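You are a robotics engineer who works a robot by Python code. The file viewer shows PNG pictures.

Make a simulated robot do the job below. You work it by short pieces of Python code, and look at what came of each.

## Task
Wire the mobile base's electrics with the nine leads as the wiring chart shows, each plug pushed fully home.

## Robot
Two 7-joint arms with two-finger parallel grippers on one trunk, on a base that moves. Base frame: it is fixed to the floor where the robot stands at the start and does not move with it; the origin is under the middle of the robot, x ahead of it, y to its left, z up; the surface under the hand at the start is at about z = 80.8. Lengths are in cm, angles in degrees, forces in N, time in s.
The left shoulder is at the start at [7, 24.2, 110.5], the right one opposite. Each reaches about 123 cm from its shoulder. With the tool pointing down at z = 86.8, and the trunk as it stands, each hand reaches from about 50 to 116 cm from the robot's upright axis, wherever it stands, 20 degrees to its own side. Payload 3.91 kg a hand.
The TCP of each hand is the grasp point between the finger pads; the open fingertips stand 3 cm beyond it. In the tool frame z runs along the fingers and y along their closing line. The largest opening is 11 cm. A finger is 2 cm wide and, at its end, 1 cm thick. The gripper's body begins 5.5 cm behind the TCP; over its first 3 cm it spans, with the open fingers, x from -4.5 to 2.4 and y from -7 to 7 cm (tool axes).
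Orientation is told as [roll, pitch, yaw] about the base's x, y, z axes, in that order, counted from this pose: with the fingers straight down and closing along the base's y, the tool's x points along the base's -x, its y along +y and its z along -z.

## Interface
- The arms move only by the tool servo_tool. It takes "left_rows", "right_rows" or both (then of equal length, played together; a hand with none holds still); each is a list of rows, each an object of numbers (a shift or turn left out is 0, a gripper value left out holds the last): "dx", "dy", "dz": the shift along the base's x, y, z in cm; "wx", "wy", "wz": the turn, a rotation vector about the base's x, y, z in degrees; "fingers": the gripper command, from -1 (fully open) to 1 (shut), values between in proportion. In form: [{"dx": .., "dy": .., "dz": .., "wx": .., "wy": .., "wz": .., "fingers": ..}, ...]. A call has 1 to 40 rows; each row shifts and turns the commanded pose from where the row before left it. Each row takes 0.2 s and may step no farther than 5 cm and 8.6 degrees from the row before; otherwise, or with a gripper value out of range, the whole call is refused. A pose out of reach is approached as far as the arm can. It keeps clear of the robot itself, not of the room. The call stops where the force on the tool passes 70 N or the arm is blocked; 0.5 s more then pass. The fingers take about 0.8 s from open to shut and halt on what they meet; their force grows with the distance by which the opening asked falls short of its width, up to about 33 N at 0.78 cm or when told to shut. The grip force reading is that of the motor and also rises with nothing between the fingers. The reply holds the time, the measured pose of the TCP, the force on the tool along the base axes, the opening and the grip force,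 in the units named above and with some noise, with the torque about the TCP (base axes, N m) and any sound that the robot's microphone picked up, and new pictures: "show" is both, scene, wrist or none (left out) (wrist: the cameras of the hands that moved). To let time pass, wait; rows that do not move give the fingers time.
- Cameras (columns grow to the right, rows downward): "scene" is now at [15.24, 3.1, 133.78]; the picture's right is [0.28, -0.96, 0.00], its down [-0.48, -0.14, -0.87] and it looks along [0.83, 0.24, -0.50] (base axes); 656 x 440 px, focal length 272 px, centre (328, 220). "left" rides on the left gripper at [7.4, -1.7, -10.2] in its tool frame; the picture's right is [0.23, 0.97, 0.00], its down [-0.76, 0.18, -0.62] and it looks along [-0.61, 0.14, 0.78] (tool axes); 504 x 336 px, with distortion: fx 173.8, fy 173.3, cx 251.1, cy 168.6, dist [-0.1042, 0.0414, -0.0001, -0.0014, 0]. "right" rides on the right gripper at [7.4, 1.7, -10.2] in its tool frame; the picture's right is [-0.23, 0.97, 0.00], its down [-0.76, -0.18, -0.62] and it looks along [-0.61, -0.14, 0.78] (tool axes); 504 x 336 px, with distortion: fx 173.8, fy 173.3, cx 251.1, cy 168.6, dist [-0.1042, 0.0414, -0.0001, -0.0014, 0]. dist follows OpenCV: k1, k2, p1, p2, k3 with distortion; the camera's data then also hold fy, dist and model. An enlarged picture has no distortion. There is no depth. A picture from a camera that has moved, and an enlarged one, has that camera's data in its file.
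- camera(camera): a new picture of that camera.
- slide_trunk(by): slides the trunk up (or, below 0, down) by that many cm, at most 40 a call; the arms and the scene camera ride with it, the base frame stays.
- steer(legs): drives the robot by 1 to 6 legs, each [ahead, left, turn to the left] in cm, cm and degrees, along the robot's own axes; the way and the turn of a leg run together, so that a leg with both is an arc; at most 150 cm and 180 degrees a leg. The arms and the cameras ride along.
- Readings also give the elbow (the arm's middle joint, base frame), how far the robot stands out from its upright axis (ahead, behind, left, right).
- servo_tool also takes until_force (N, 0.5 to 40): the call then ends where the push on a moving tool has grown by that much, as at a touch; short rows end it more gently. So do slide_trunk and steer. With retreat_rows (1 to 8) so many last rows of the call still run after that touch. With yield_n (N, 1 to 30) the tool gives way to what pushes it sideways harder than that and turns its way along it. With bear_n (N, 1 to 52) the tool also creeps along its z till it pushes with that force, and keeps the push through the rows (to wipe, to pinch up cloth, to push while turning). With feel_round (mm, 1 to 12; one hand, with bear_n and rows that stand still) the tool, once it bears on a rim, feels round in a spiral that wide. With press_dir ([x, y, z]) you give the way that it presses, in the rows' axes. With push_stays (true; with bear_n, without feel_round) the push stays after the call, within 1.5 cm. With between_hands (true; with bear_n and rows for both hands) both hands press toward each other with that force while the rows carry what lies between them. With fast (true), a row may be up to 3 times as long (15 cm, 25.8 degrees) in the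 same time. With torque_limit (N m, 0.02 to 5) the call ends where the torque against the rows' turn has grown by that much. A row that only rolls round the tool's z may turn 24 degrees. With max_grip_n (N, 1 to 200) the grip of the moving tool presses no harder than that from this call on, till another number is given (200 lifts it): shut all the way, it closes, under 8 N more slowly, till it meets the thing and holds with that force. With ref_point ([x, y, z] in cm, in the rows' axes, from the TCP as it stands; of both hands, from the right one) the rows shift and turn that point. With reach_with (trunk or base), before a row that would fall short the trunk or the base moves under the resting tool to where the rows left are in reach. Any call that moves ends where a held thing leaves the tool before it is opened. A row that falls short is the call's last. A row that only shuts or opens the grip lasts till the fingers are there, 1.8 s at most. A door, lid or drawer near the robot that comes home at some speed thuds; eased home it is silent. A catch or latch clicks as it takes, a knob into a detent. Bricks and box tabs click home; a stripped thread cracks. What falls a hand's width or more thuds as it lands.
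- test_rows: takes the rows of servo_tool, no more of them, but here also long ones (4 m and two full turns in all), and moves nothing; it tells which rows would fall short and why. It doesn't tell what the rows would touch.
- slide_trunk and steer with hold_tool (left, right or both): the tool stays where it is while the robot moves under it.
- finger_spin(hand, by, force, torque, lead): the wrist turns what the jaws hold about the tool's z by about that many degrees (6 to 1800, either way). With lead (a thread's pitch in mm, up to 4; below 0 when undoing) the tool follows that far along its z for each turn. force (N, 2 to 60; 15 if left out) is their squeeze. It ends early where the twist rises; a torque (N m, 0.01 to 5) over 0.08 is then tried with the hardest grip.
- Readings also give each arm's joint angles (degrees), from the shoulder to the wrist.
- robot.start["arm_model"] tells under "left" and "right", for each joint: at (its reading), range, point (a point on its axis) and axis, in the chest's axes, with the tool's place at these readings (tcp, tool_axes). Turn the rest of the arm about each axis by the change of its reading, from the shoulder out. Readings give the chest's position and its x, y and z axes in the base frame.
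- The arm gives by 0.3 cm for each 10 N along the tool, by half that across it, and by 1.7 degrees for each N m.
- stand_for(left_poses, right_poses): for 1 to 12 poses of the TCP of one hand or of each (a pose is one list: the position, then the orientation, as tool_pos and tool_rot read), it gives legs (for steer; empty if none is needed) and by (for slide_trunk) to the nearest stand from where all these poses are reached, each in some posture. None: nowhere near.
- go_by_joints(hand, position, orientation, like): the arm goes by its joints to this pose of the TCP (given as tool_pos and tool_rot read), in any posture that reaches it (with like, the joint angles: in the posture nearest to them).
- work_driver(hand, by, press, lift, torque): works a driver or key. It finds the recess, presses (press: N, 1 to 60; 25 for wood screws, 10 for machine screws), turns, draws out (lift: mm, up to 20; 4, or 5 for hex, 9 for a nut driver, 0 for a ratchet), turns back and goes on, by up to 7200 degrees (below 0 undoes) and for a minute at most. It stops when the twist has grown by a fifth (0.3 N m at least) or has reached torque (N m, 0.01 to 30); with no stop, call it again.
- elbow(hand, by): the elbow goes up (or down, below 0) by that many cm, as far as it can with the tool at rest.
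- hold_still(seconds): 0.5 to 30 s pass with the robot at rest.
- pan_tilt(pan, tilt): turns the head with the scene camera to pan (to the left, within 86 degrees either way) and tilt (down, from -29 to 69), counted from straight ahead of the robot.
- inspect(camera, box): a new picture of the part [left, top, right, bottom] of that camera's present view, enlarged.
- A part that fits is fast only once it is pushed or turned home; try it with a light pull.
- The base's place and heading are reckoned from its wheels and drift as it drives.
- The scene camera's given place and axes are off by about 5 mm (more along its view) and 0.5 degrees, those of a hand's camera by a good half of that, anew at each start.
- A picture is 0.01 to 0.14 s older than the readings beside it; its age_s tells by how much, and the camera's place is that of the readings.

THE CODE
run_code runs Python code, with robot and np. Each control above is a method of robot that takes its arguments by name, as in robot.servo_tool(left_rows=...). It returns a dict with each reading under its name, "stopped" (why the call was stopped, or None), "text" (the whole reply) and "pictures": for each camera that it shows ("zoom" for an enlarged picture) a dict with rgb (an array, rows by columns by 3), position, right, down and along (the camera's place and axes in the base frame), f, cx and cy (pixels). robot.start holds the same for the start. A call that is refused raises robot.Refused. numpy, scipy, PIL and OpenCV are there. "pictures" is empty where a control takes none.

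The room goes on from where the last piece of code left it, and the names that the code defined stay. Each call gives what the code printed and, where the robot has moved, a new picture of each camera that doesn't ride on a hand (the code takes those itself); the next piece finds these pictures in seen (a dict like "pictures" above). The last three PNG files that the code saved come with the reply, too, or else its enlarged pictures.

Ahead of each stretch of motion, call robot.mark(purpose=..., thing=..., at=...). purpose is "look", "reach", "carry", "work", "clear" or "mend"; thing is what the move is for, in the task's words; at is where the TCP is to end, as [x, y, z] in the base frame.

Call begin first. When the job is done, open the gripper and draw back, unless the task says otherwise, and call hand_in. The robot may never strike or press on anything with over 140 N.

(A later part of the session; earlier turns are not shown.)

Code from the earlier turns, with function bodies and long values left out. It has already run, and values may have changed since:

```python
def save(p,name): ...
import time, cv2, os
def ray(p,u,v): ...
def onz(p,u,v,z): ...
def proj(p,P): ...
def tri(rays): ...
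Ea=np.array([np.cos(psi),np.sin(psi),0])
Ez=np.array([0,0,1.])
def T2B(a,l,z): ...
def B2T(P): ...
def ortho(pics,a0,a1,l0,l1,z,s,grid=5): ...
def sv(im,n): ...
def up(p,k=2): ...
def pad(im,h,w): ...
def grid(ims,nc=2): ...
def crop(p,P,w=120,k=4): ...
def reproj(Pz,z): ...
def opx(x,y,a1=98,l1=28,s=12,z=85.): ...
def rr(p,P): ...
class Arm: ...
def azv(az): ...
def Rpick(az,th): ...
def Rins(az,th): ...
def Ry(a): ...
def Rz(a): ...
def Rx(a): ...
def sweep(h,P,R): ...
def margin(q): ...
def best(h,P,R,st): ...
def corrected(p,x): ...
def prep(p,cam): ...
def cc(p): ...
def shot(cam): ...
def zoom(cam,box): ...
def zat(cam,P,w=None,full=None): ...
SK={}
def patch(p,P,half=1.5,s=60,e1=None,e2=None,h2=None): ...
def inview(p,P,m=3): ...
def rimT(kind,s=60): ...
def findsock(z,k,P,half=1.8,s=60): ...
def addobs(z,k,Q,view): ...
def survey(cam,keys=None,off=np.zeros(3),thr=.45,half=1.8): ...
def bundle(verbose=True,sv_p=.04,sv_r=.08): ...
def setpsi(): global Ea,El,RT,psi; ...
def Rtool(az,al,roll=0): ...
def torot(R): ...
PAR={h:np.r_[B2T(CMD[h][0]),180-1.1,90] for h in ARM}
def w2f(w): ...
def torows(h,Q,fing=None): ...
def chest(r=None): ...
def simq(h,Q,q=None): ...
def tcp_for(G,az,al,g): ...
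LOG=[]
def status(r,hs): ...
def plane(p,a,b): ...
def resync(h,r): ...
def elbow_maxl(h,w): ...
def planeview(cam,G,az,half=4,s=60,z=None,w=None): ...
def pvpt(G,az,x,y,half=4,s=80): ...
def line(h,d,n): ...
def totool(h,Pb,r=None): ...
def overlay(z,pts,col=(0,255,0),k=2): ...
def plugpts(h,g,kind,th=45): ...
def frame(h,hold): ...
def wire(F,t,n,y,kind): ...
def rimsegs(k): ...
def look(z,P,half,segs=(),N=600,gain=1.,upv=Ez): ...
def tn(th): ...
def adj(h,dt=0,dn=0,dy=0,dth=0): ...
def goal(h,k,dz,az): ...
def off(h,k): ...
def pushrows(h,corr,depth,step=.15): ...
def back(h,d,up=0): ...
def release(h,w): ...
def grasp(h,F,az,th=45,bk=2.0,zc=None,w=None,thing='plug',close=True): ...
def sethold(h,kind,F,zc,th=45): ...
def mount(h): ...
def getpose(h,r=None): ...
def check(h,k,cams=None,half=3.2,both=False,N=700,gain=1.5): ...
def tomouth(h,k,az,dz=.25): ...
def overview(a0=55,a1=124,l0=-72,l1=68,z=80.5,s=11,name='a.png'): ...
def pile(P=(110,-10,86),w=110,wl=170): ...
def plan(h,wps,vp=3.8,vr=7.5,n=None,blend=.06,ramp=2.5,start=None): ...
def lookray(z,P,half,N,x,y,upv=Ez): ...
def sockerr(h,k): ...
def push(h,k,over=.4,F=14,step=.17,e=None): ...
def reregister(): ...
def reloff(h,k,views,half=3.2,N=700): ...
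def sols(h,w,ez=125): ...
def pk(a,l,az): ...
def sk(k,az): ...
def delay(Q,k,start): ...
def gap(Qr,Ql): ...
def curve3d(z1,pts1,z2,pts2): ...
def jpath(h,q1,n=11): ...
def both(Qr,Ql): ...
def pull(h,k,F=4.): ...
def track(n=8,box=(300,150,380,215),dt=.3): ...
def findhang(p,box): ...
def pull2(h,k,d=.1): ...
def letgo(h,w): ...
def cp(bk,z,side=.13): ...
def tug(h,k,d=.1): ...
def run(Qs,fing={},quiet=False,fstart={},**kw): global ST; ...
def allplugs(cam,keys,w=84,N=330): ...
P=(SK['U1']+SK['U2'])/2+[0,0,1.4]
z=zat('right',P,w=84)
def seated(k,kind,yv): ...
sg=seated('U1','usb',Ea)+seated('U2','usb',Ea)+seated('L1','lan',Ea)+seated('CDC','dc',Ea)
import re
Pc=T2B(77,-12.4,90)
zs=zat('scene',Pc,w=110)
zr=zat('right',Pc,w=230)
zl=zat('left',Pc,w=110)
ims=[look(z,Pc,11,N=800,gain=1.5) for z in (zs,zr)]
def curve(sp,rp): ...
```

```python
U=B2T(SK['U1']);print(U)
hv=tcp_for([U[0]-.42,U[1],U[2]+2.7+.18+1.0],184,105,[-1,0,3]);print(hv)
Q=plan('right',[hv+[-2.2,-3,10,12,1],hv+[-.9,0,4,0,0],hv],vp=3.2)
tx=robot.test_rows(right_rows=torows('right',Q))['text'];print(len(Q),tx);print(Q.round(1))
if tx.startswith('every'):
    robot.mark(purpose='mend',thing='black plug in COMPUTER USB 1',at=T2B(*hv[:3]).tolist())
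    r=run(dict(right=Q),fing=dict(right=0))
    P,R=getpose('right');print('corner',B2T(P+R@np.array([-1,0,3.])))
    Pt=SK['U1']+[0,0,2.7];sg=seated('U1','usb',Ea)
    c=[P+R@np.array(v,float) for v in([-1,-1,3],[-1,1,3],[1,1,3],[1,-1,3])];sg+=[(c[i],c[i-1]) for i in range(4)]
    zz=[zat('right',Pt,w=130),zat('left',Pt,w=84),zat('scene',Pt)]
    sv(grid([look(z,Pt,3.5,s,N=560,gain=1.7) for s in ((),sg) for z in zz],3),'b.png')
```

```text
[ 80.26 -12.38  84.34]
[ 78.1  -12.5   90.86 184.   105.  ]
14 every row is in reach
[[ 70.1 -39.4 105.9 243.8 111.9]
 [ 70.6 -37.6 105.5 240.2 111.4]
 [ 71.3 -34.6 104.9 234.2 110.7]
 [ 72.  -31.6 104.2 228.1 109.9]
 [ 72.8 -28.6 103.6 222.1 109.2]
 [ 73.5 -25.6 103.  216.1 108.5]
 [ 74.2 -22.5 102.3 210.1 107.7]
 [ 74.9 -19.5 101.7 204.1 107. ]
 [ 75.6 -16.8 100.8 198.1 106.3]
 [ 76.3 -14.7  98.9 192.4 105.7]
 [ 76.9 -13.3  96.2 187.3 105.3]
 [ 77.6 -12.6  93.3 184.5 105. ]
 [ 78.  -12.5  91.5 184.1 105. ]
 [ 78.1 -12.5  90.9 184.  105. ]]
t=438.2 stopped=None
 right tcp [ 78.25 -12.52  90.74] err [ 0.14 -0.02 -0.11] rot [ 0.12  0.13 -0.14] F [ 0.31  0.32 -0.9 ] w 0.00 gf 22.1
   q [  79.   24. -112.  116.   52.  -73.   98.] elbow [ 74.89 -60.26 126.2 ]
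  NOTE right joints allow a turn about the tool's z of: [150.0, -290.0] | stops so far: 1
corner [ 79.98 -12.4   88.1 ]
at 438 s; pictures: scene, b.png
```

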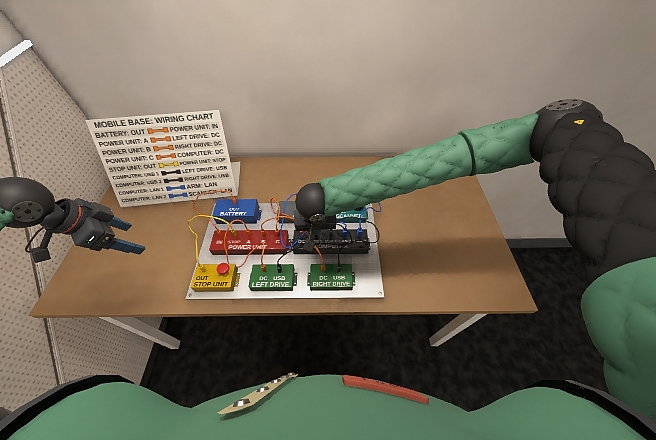

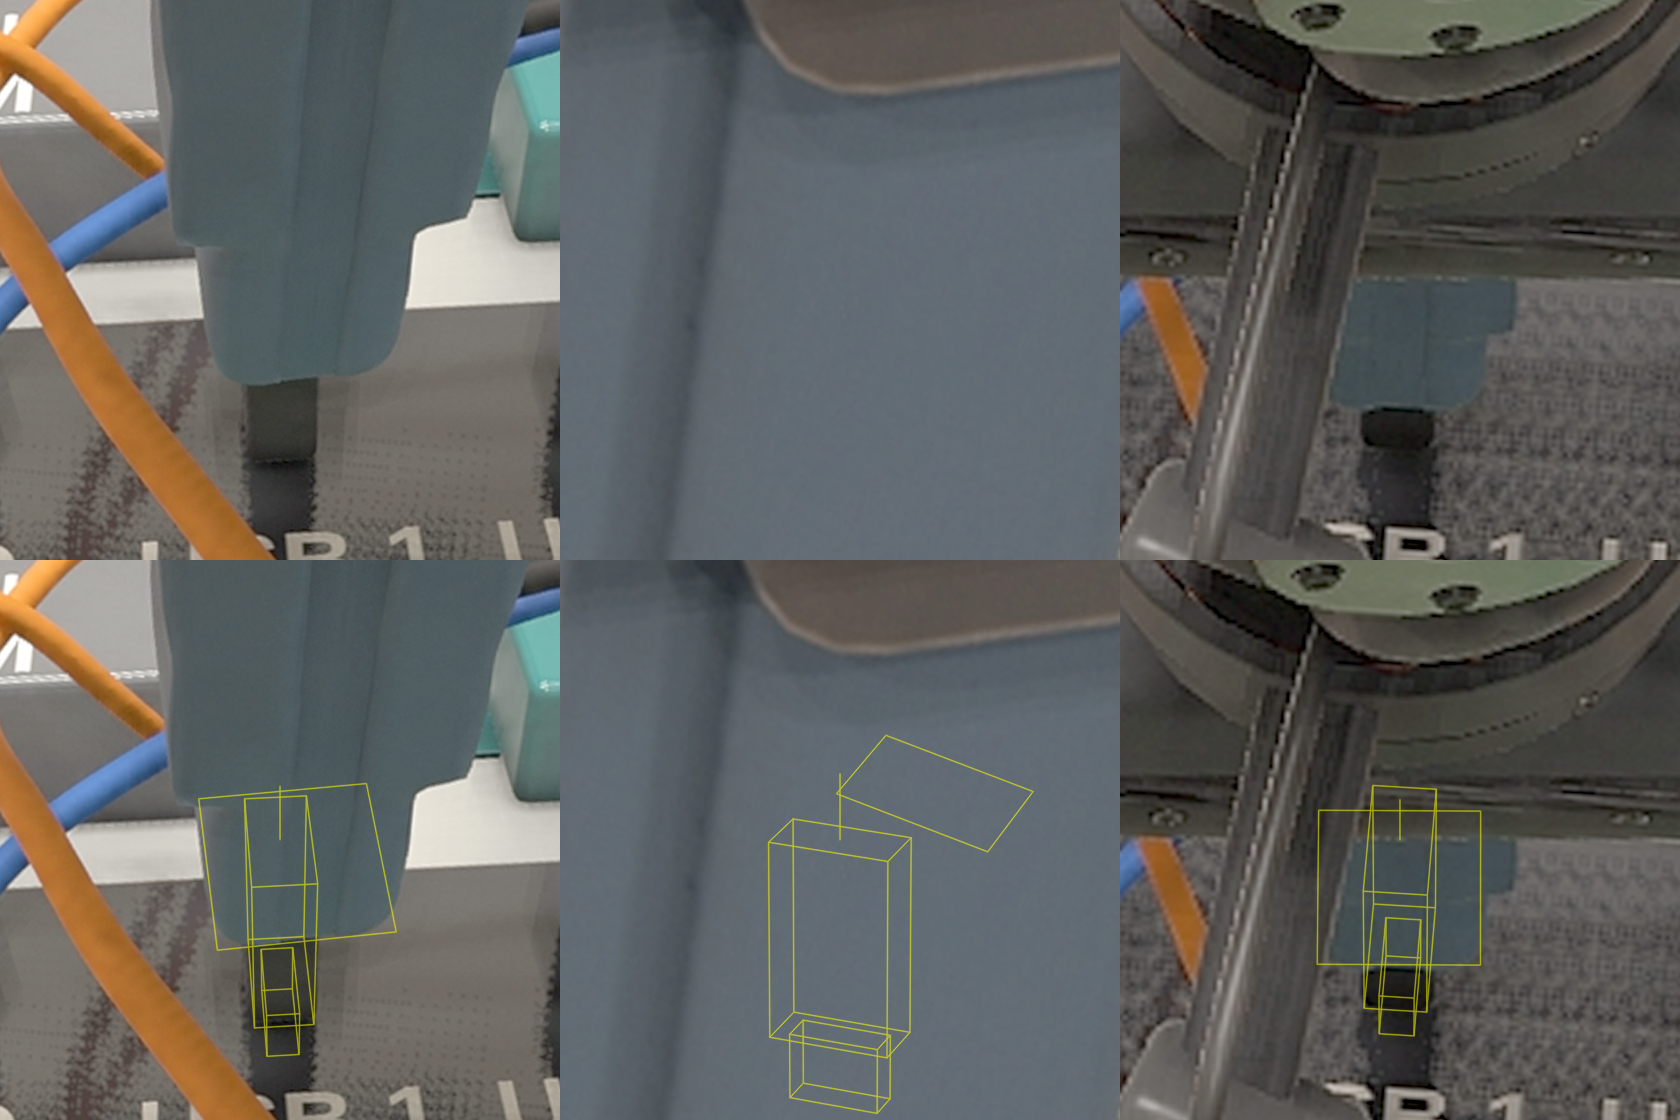

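```python
robot.mark(purpose='mend',thing='black plug in COMPUTER USB 1',at=T2B(*(PAR['right'][:3]+[0,0,-1.1])).tolist())
r=run(dict(right=line('right',[0,0,-1.65],11)),until_force=9)
P,R=getpose('right');print('corner',B2T(P+R@np.array([-1,0,3.])))
Pf=SK['U1']+[0,0,1.];z=zat('right',Pf,w=100)
sv(grid([look(zz[0],Pf,2.2,N=600,gain=2.),look(z,Pf,2.2,N=600,gain=2.)]),'b.png')
```

```text
t=439.8 stopped=stopped in row 6 (right hand): the force on the tool changed by as much as was asked; the commanded pose now lies on the row's line, as far along as the tool got
 right tcp [ 78.37 -12.62  90.63] err [ 0.26 -0.12  1.42] rot [ 0.06 -0.02 -0.21] F [-0.    0.32  1.1 ] w 0.00 gf 22.2
   q [  79.   24. -112.  116.   52.  -73.   97.] elbow [ 74.44 -60.5  126.5 ]
  NOTE right joints allow a turn about the tool's z of: [150.0, -290.0] | stops so far: 1 | stopped in row 6 (right hand): the force on the tool changed by as much as was asked; the commanded pose now lies on the row's line, as far along as the tool got
corner [ 80.11 -12.51  87.99]
at 440 s; pictures: scene, b.png
```

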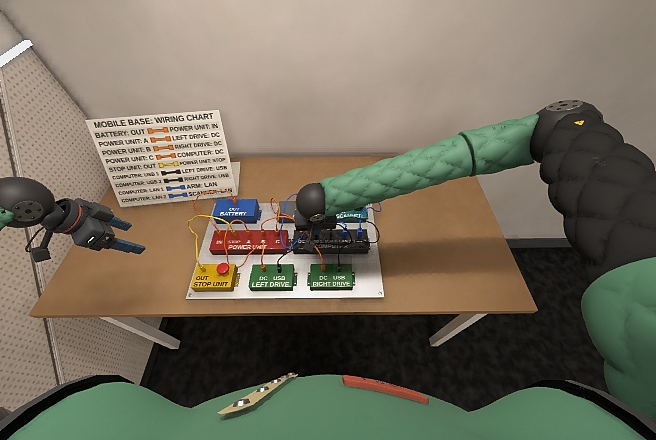

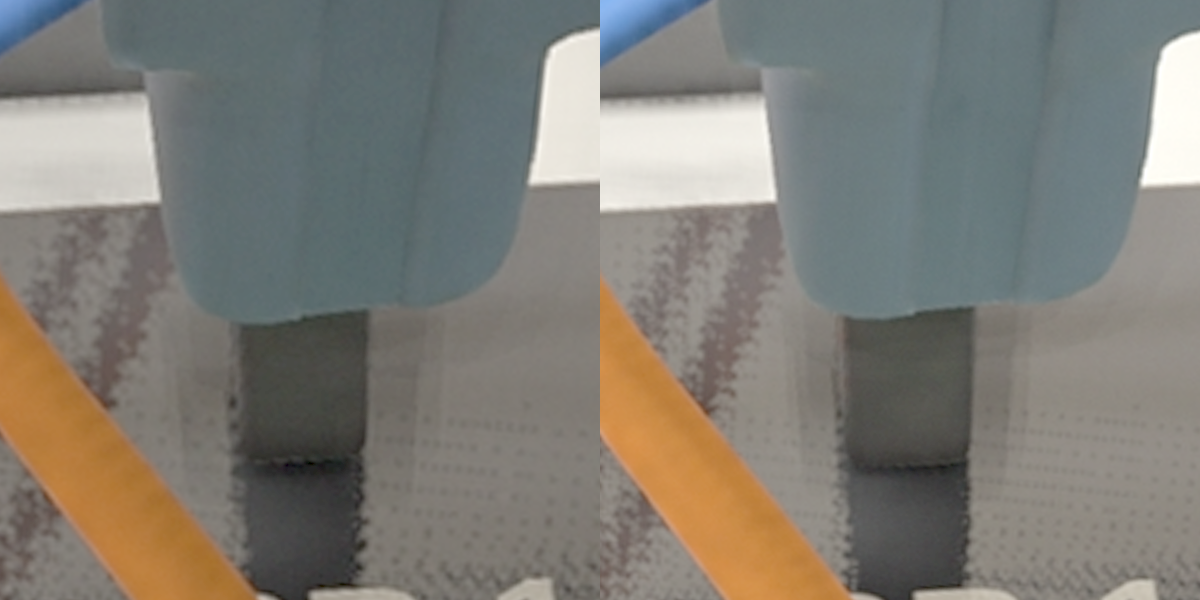

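```python
wR=np.array([70,-39,102,247,117.])
Q=plan('right',[PAR['right']+[-1,0,3.5,0,0],PAR['right']+[-2.5,-3,10,12,1],wR],vp=3.4)
tx=robot.test_rows(right_rows=torows('right',Q))['text'];print(len(Q),tx)
robot.mark(purpose='clear',thing='the wired board',at=T2B(*wR[:3]).tolist())
r=run(dict(right=Q),fing=dict(right=8),fstart=dict(right=5))
ims=[]
for k in ('U1','U2','RU','SCAN','ARM','L1','L2','CDC','RDC'):
    P=SK[k]+[0,0,.3];z=zat('right',P,w=84);d=z['position']-P
    im=look(z,P,1.4,N=480,gain=2.0);cv2.putText(im,k+' %.0f'%np.degrees(np.arcsin(d[2]/np.linalg.norm(d))),(5,22),cv2.FONT_HERSHEY_SIMPLEX,.7,(255,255,0),2);ims.append(im)
sv(grid(ims,3),'a.png')
P=(SK['U1']+SK['U2'])/2+[0,0,1.4];z=zat('right',P,w=84)
sg=seated('U1','usb',Ea)+seated('U2','usb',Ea)+seated('L1','lan',Ea)+seated('CDC','dc',Ea)
sv(np.vstack([look(z,P,6.5,N=1400,gain=2.)[300:1100],look(z,P,6.5,sg,N=1400,gain=2.)[300:1100]]),'b.png')
```

```text
13 every row is in reach
t=443.0 stopped=None
 right tcp [ 69.66 -39.   102.13] err [-0.34 -0.    0.13] rot [0.29 0.17 0.16] F [-0.1   0.03  0.  ] w 7.97 gf 0.0
   q [  95.   68. -123.  137.   67.  -43.    6.] elbow [ 47.61 -89.8  137.86]
  NOTE right joints allow a turn about the tool's z of: [170.0, -180.0] | stops so far: 1
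at 443 s; pictures: scene, a.png, b.png
```

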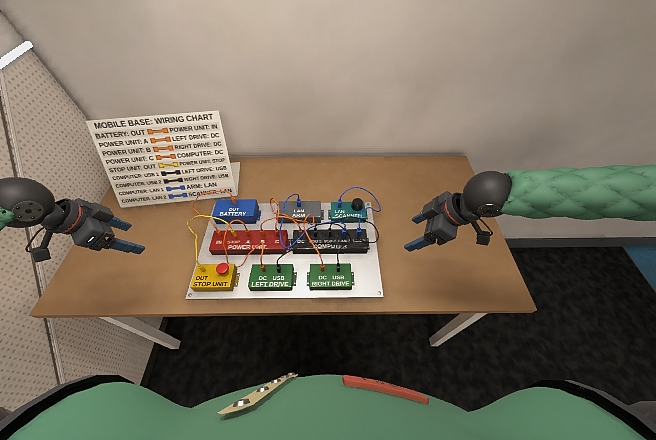

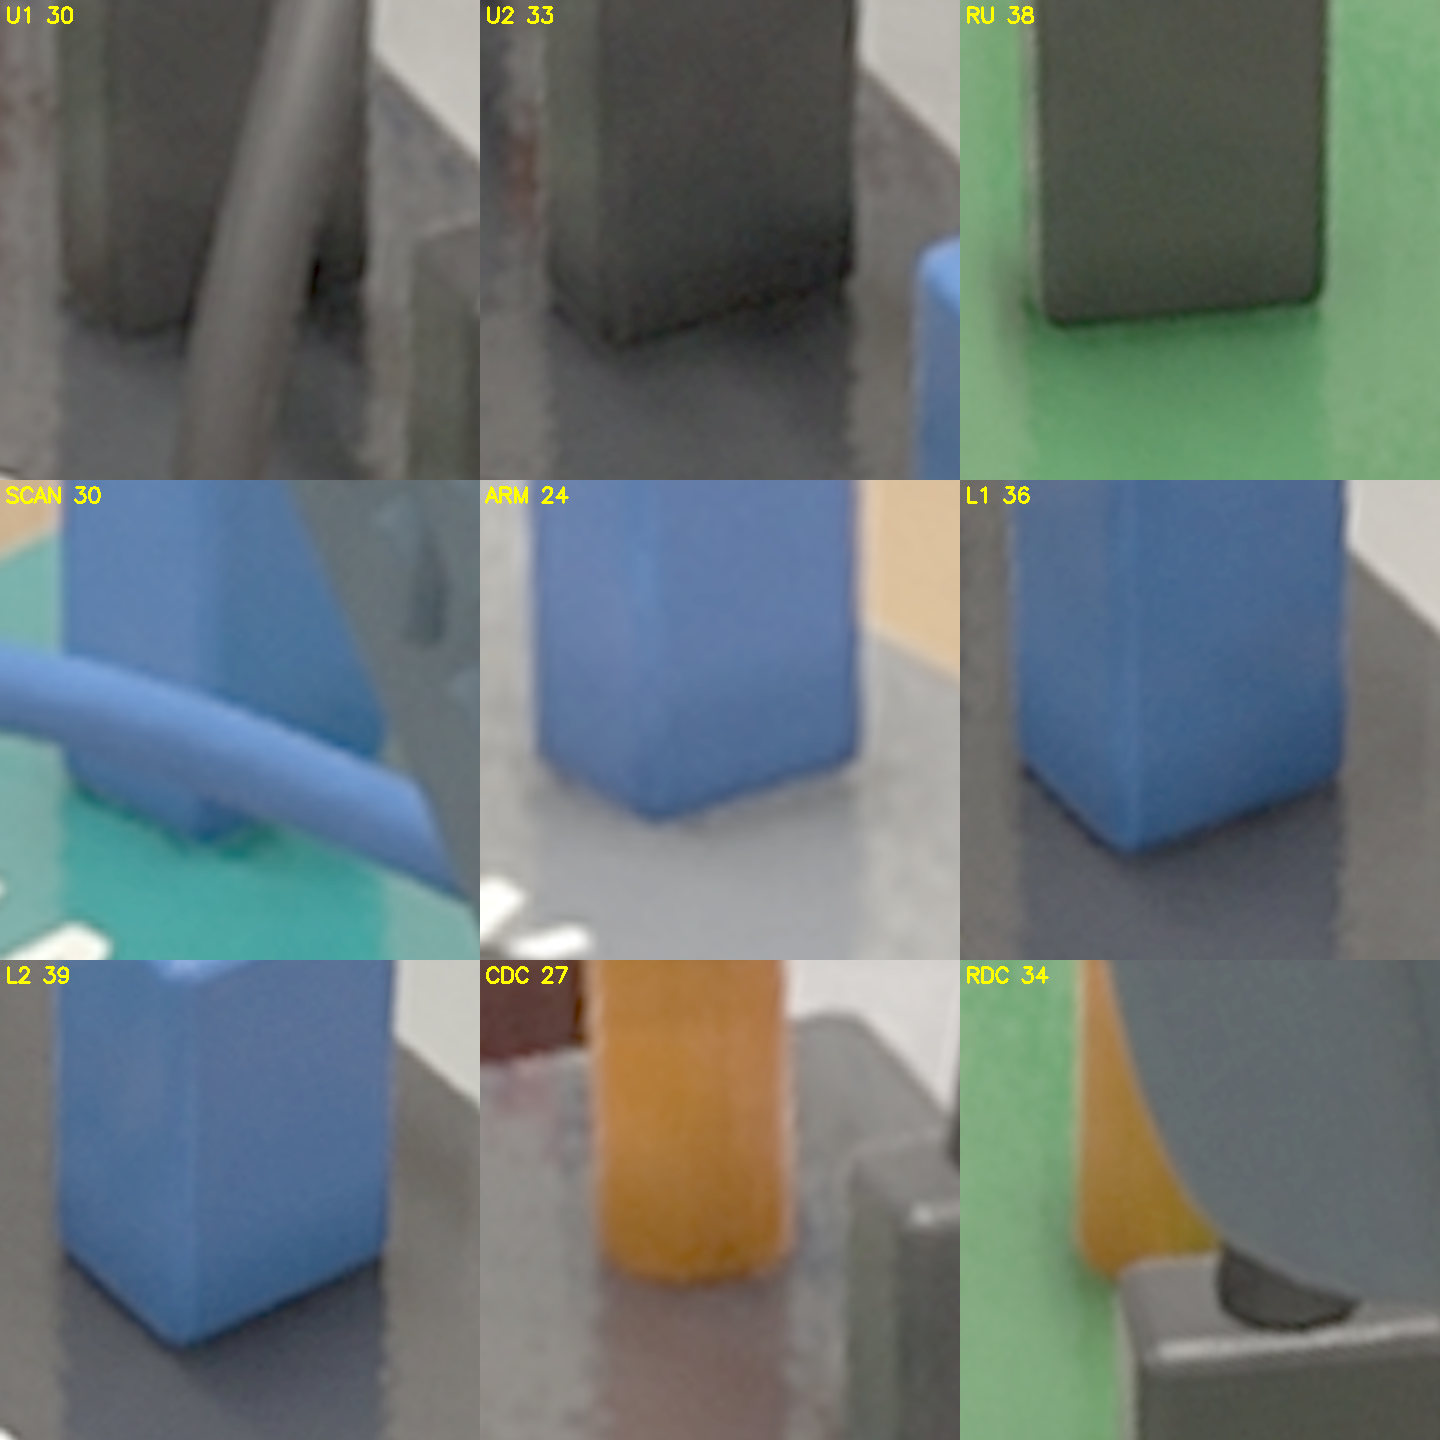

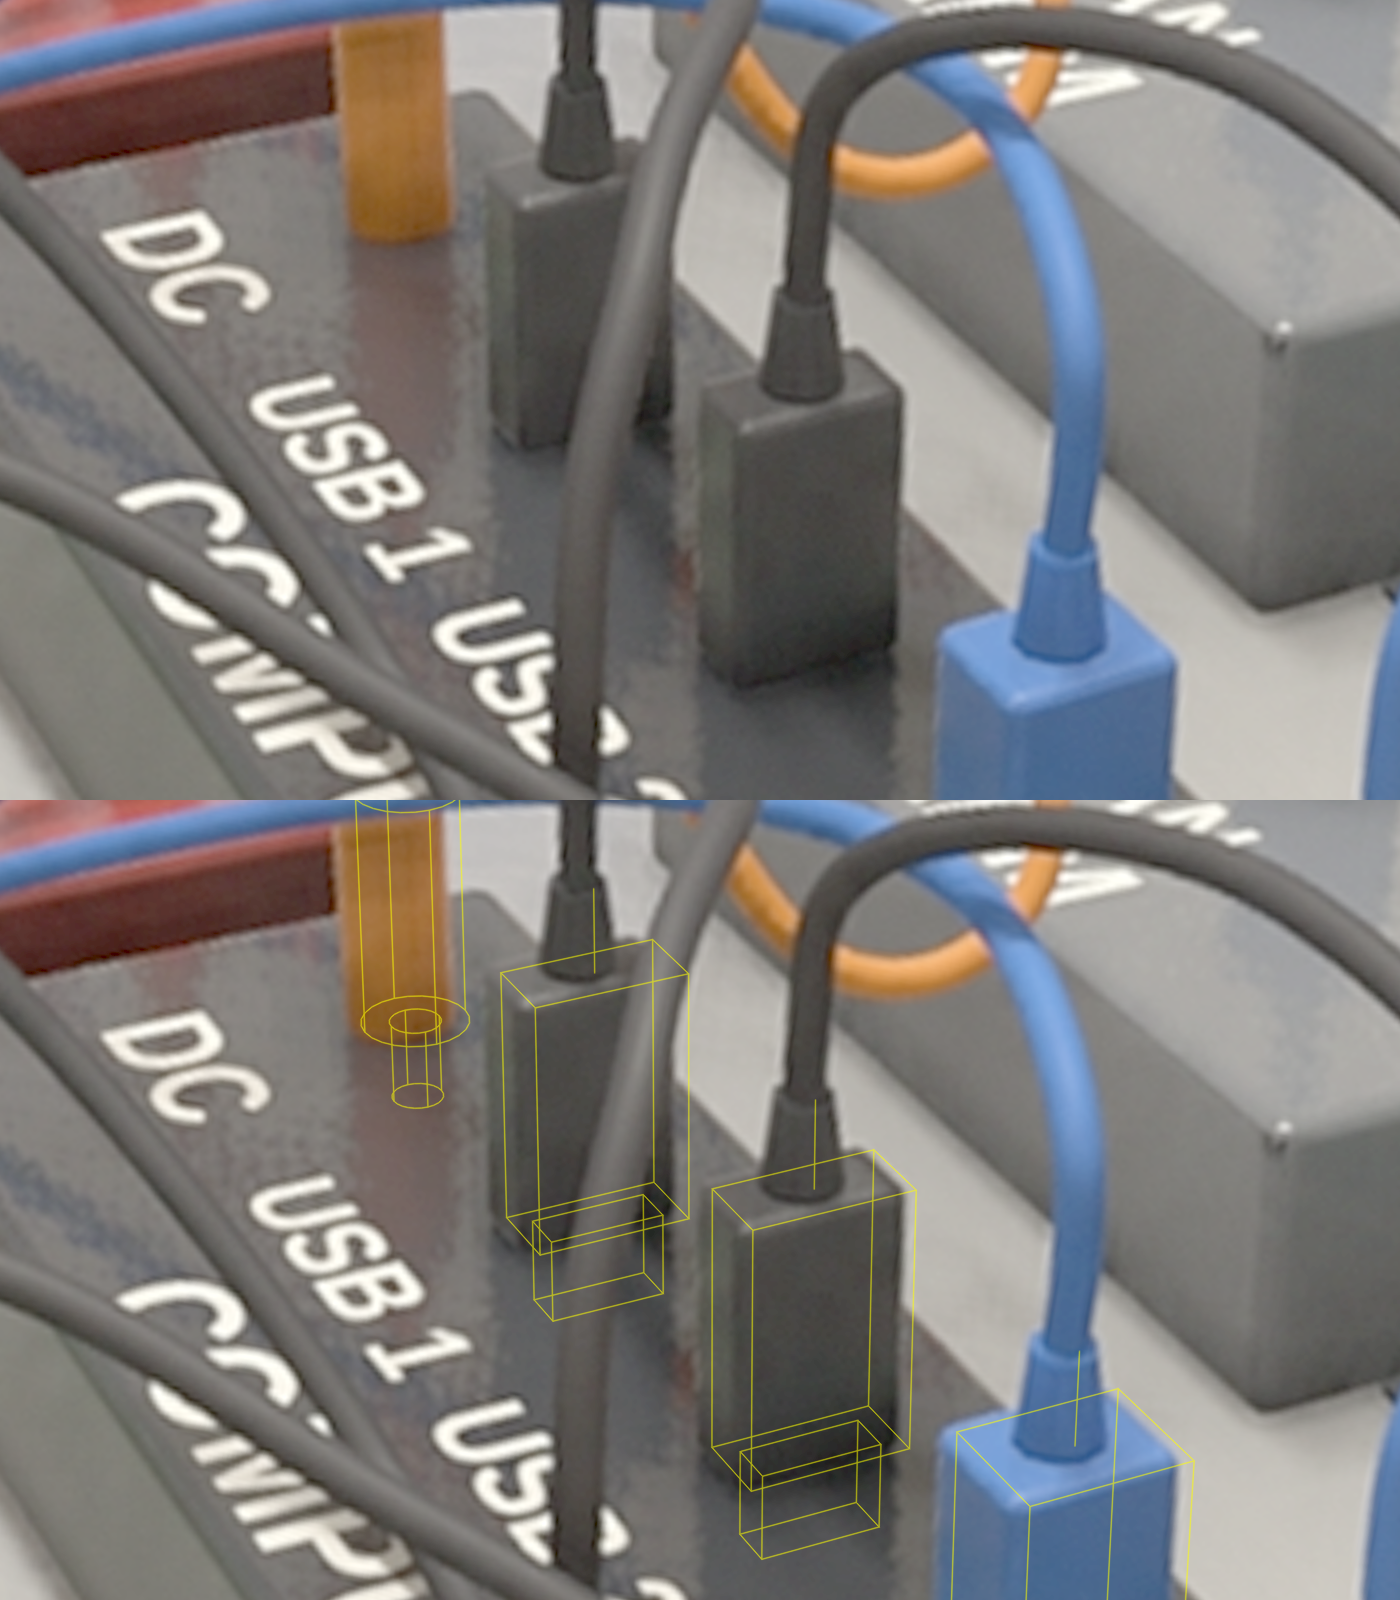

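Request:
hand_in()

```text
Handed in.
```

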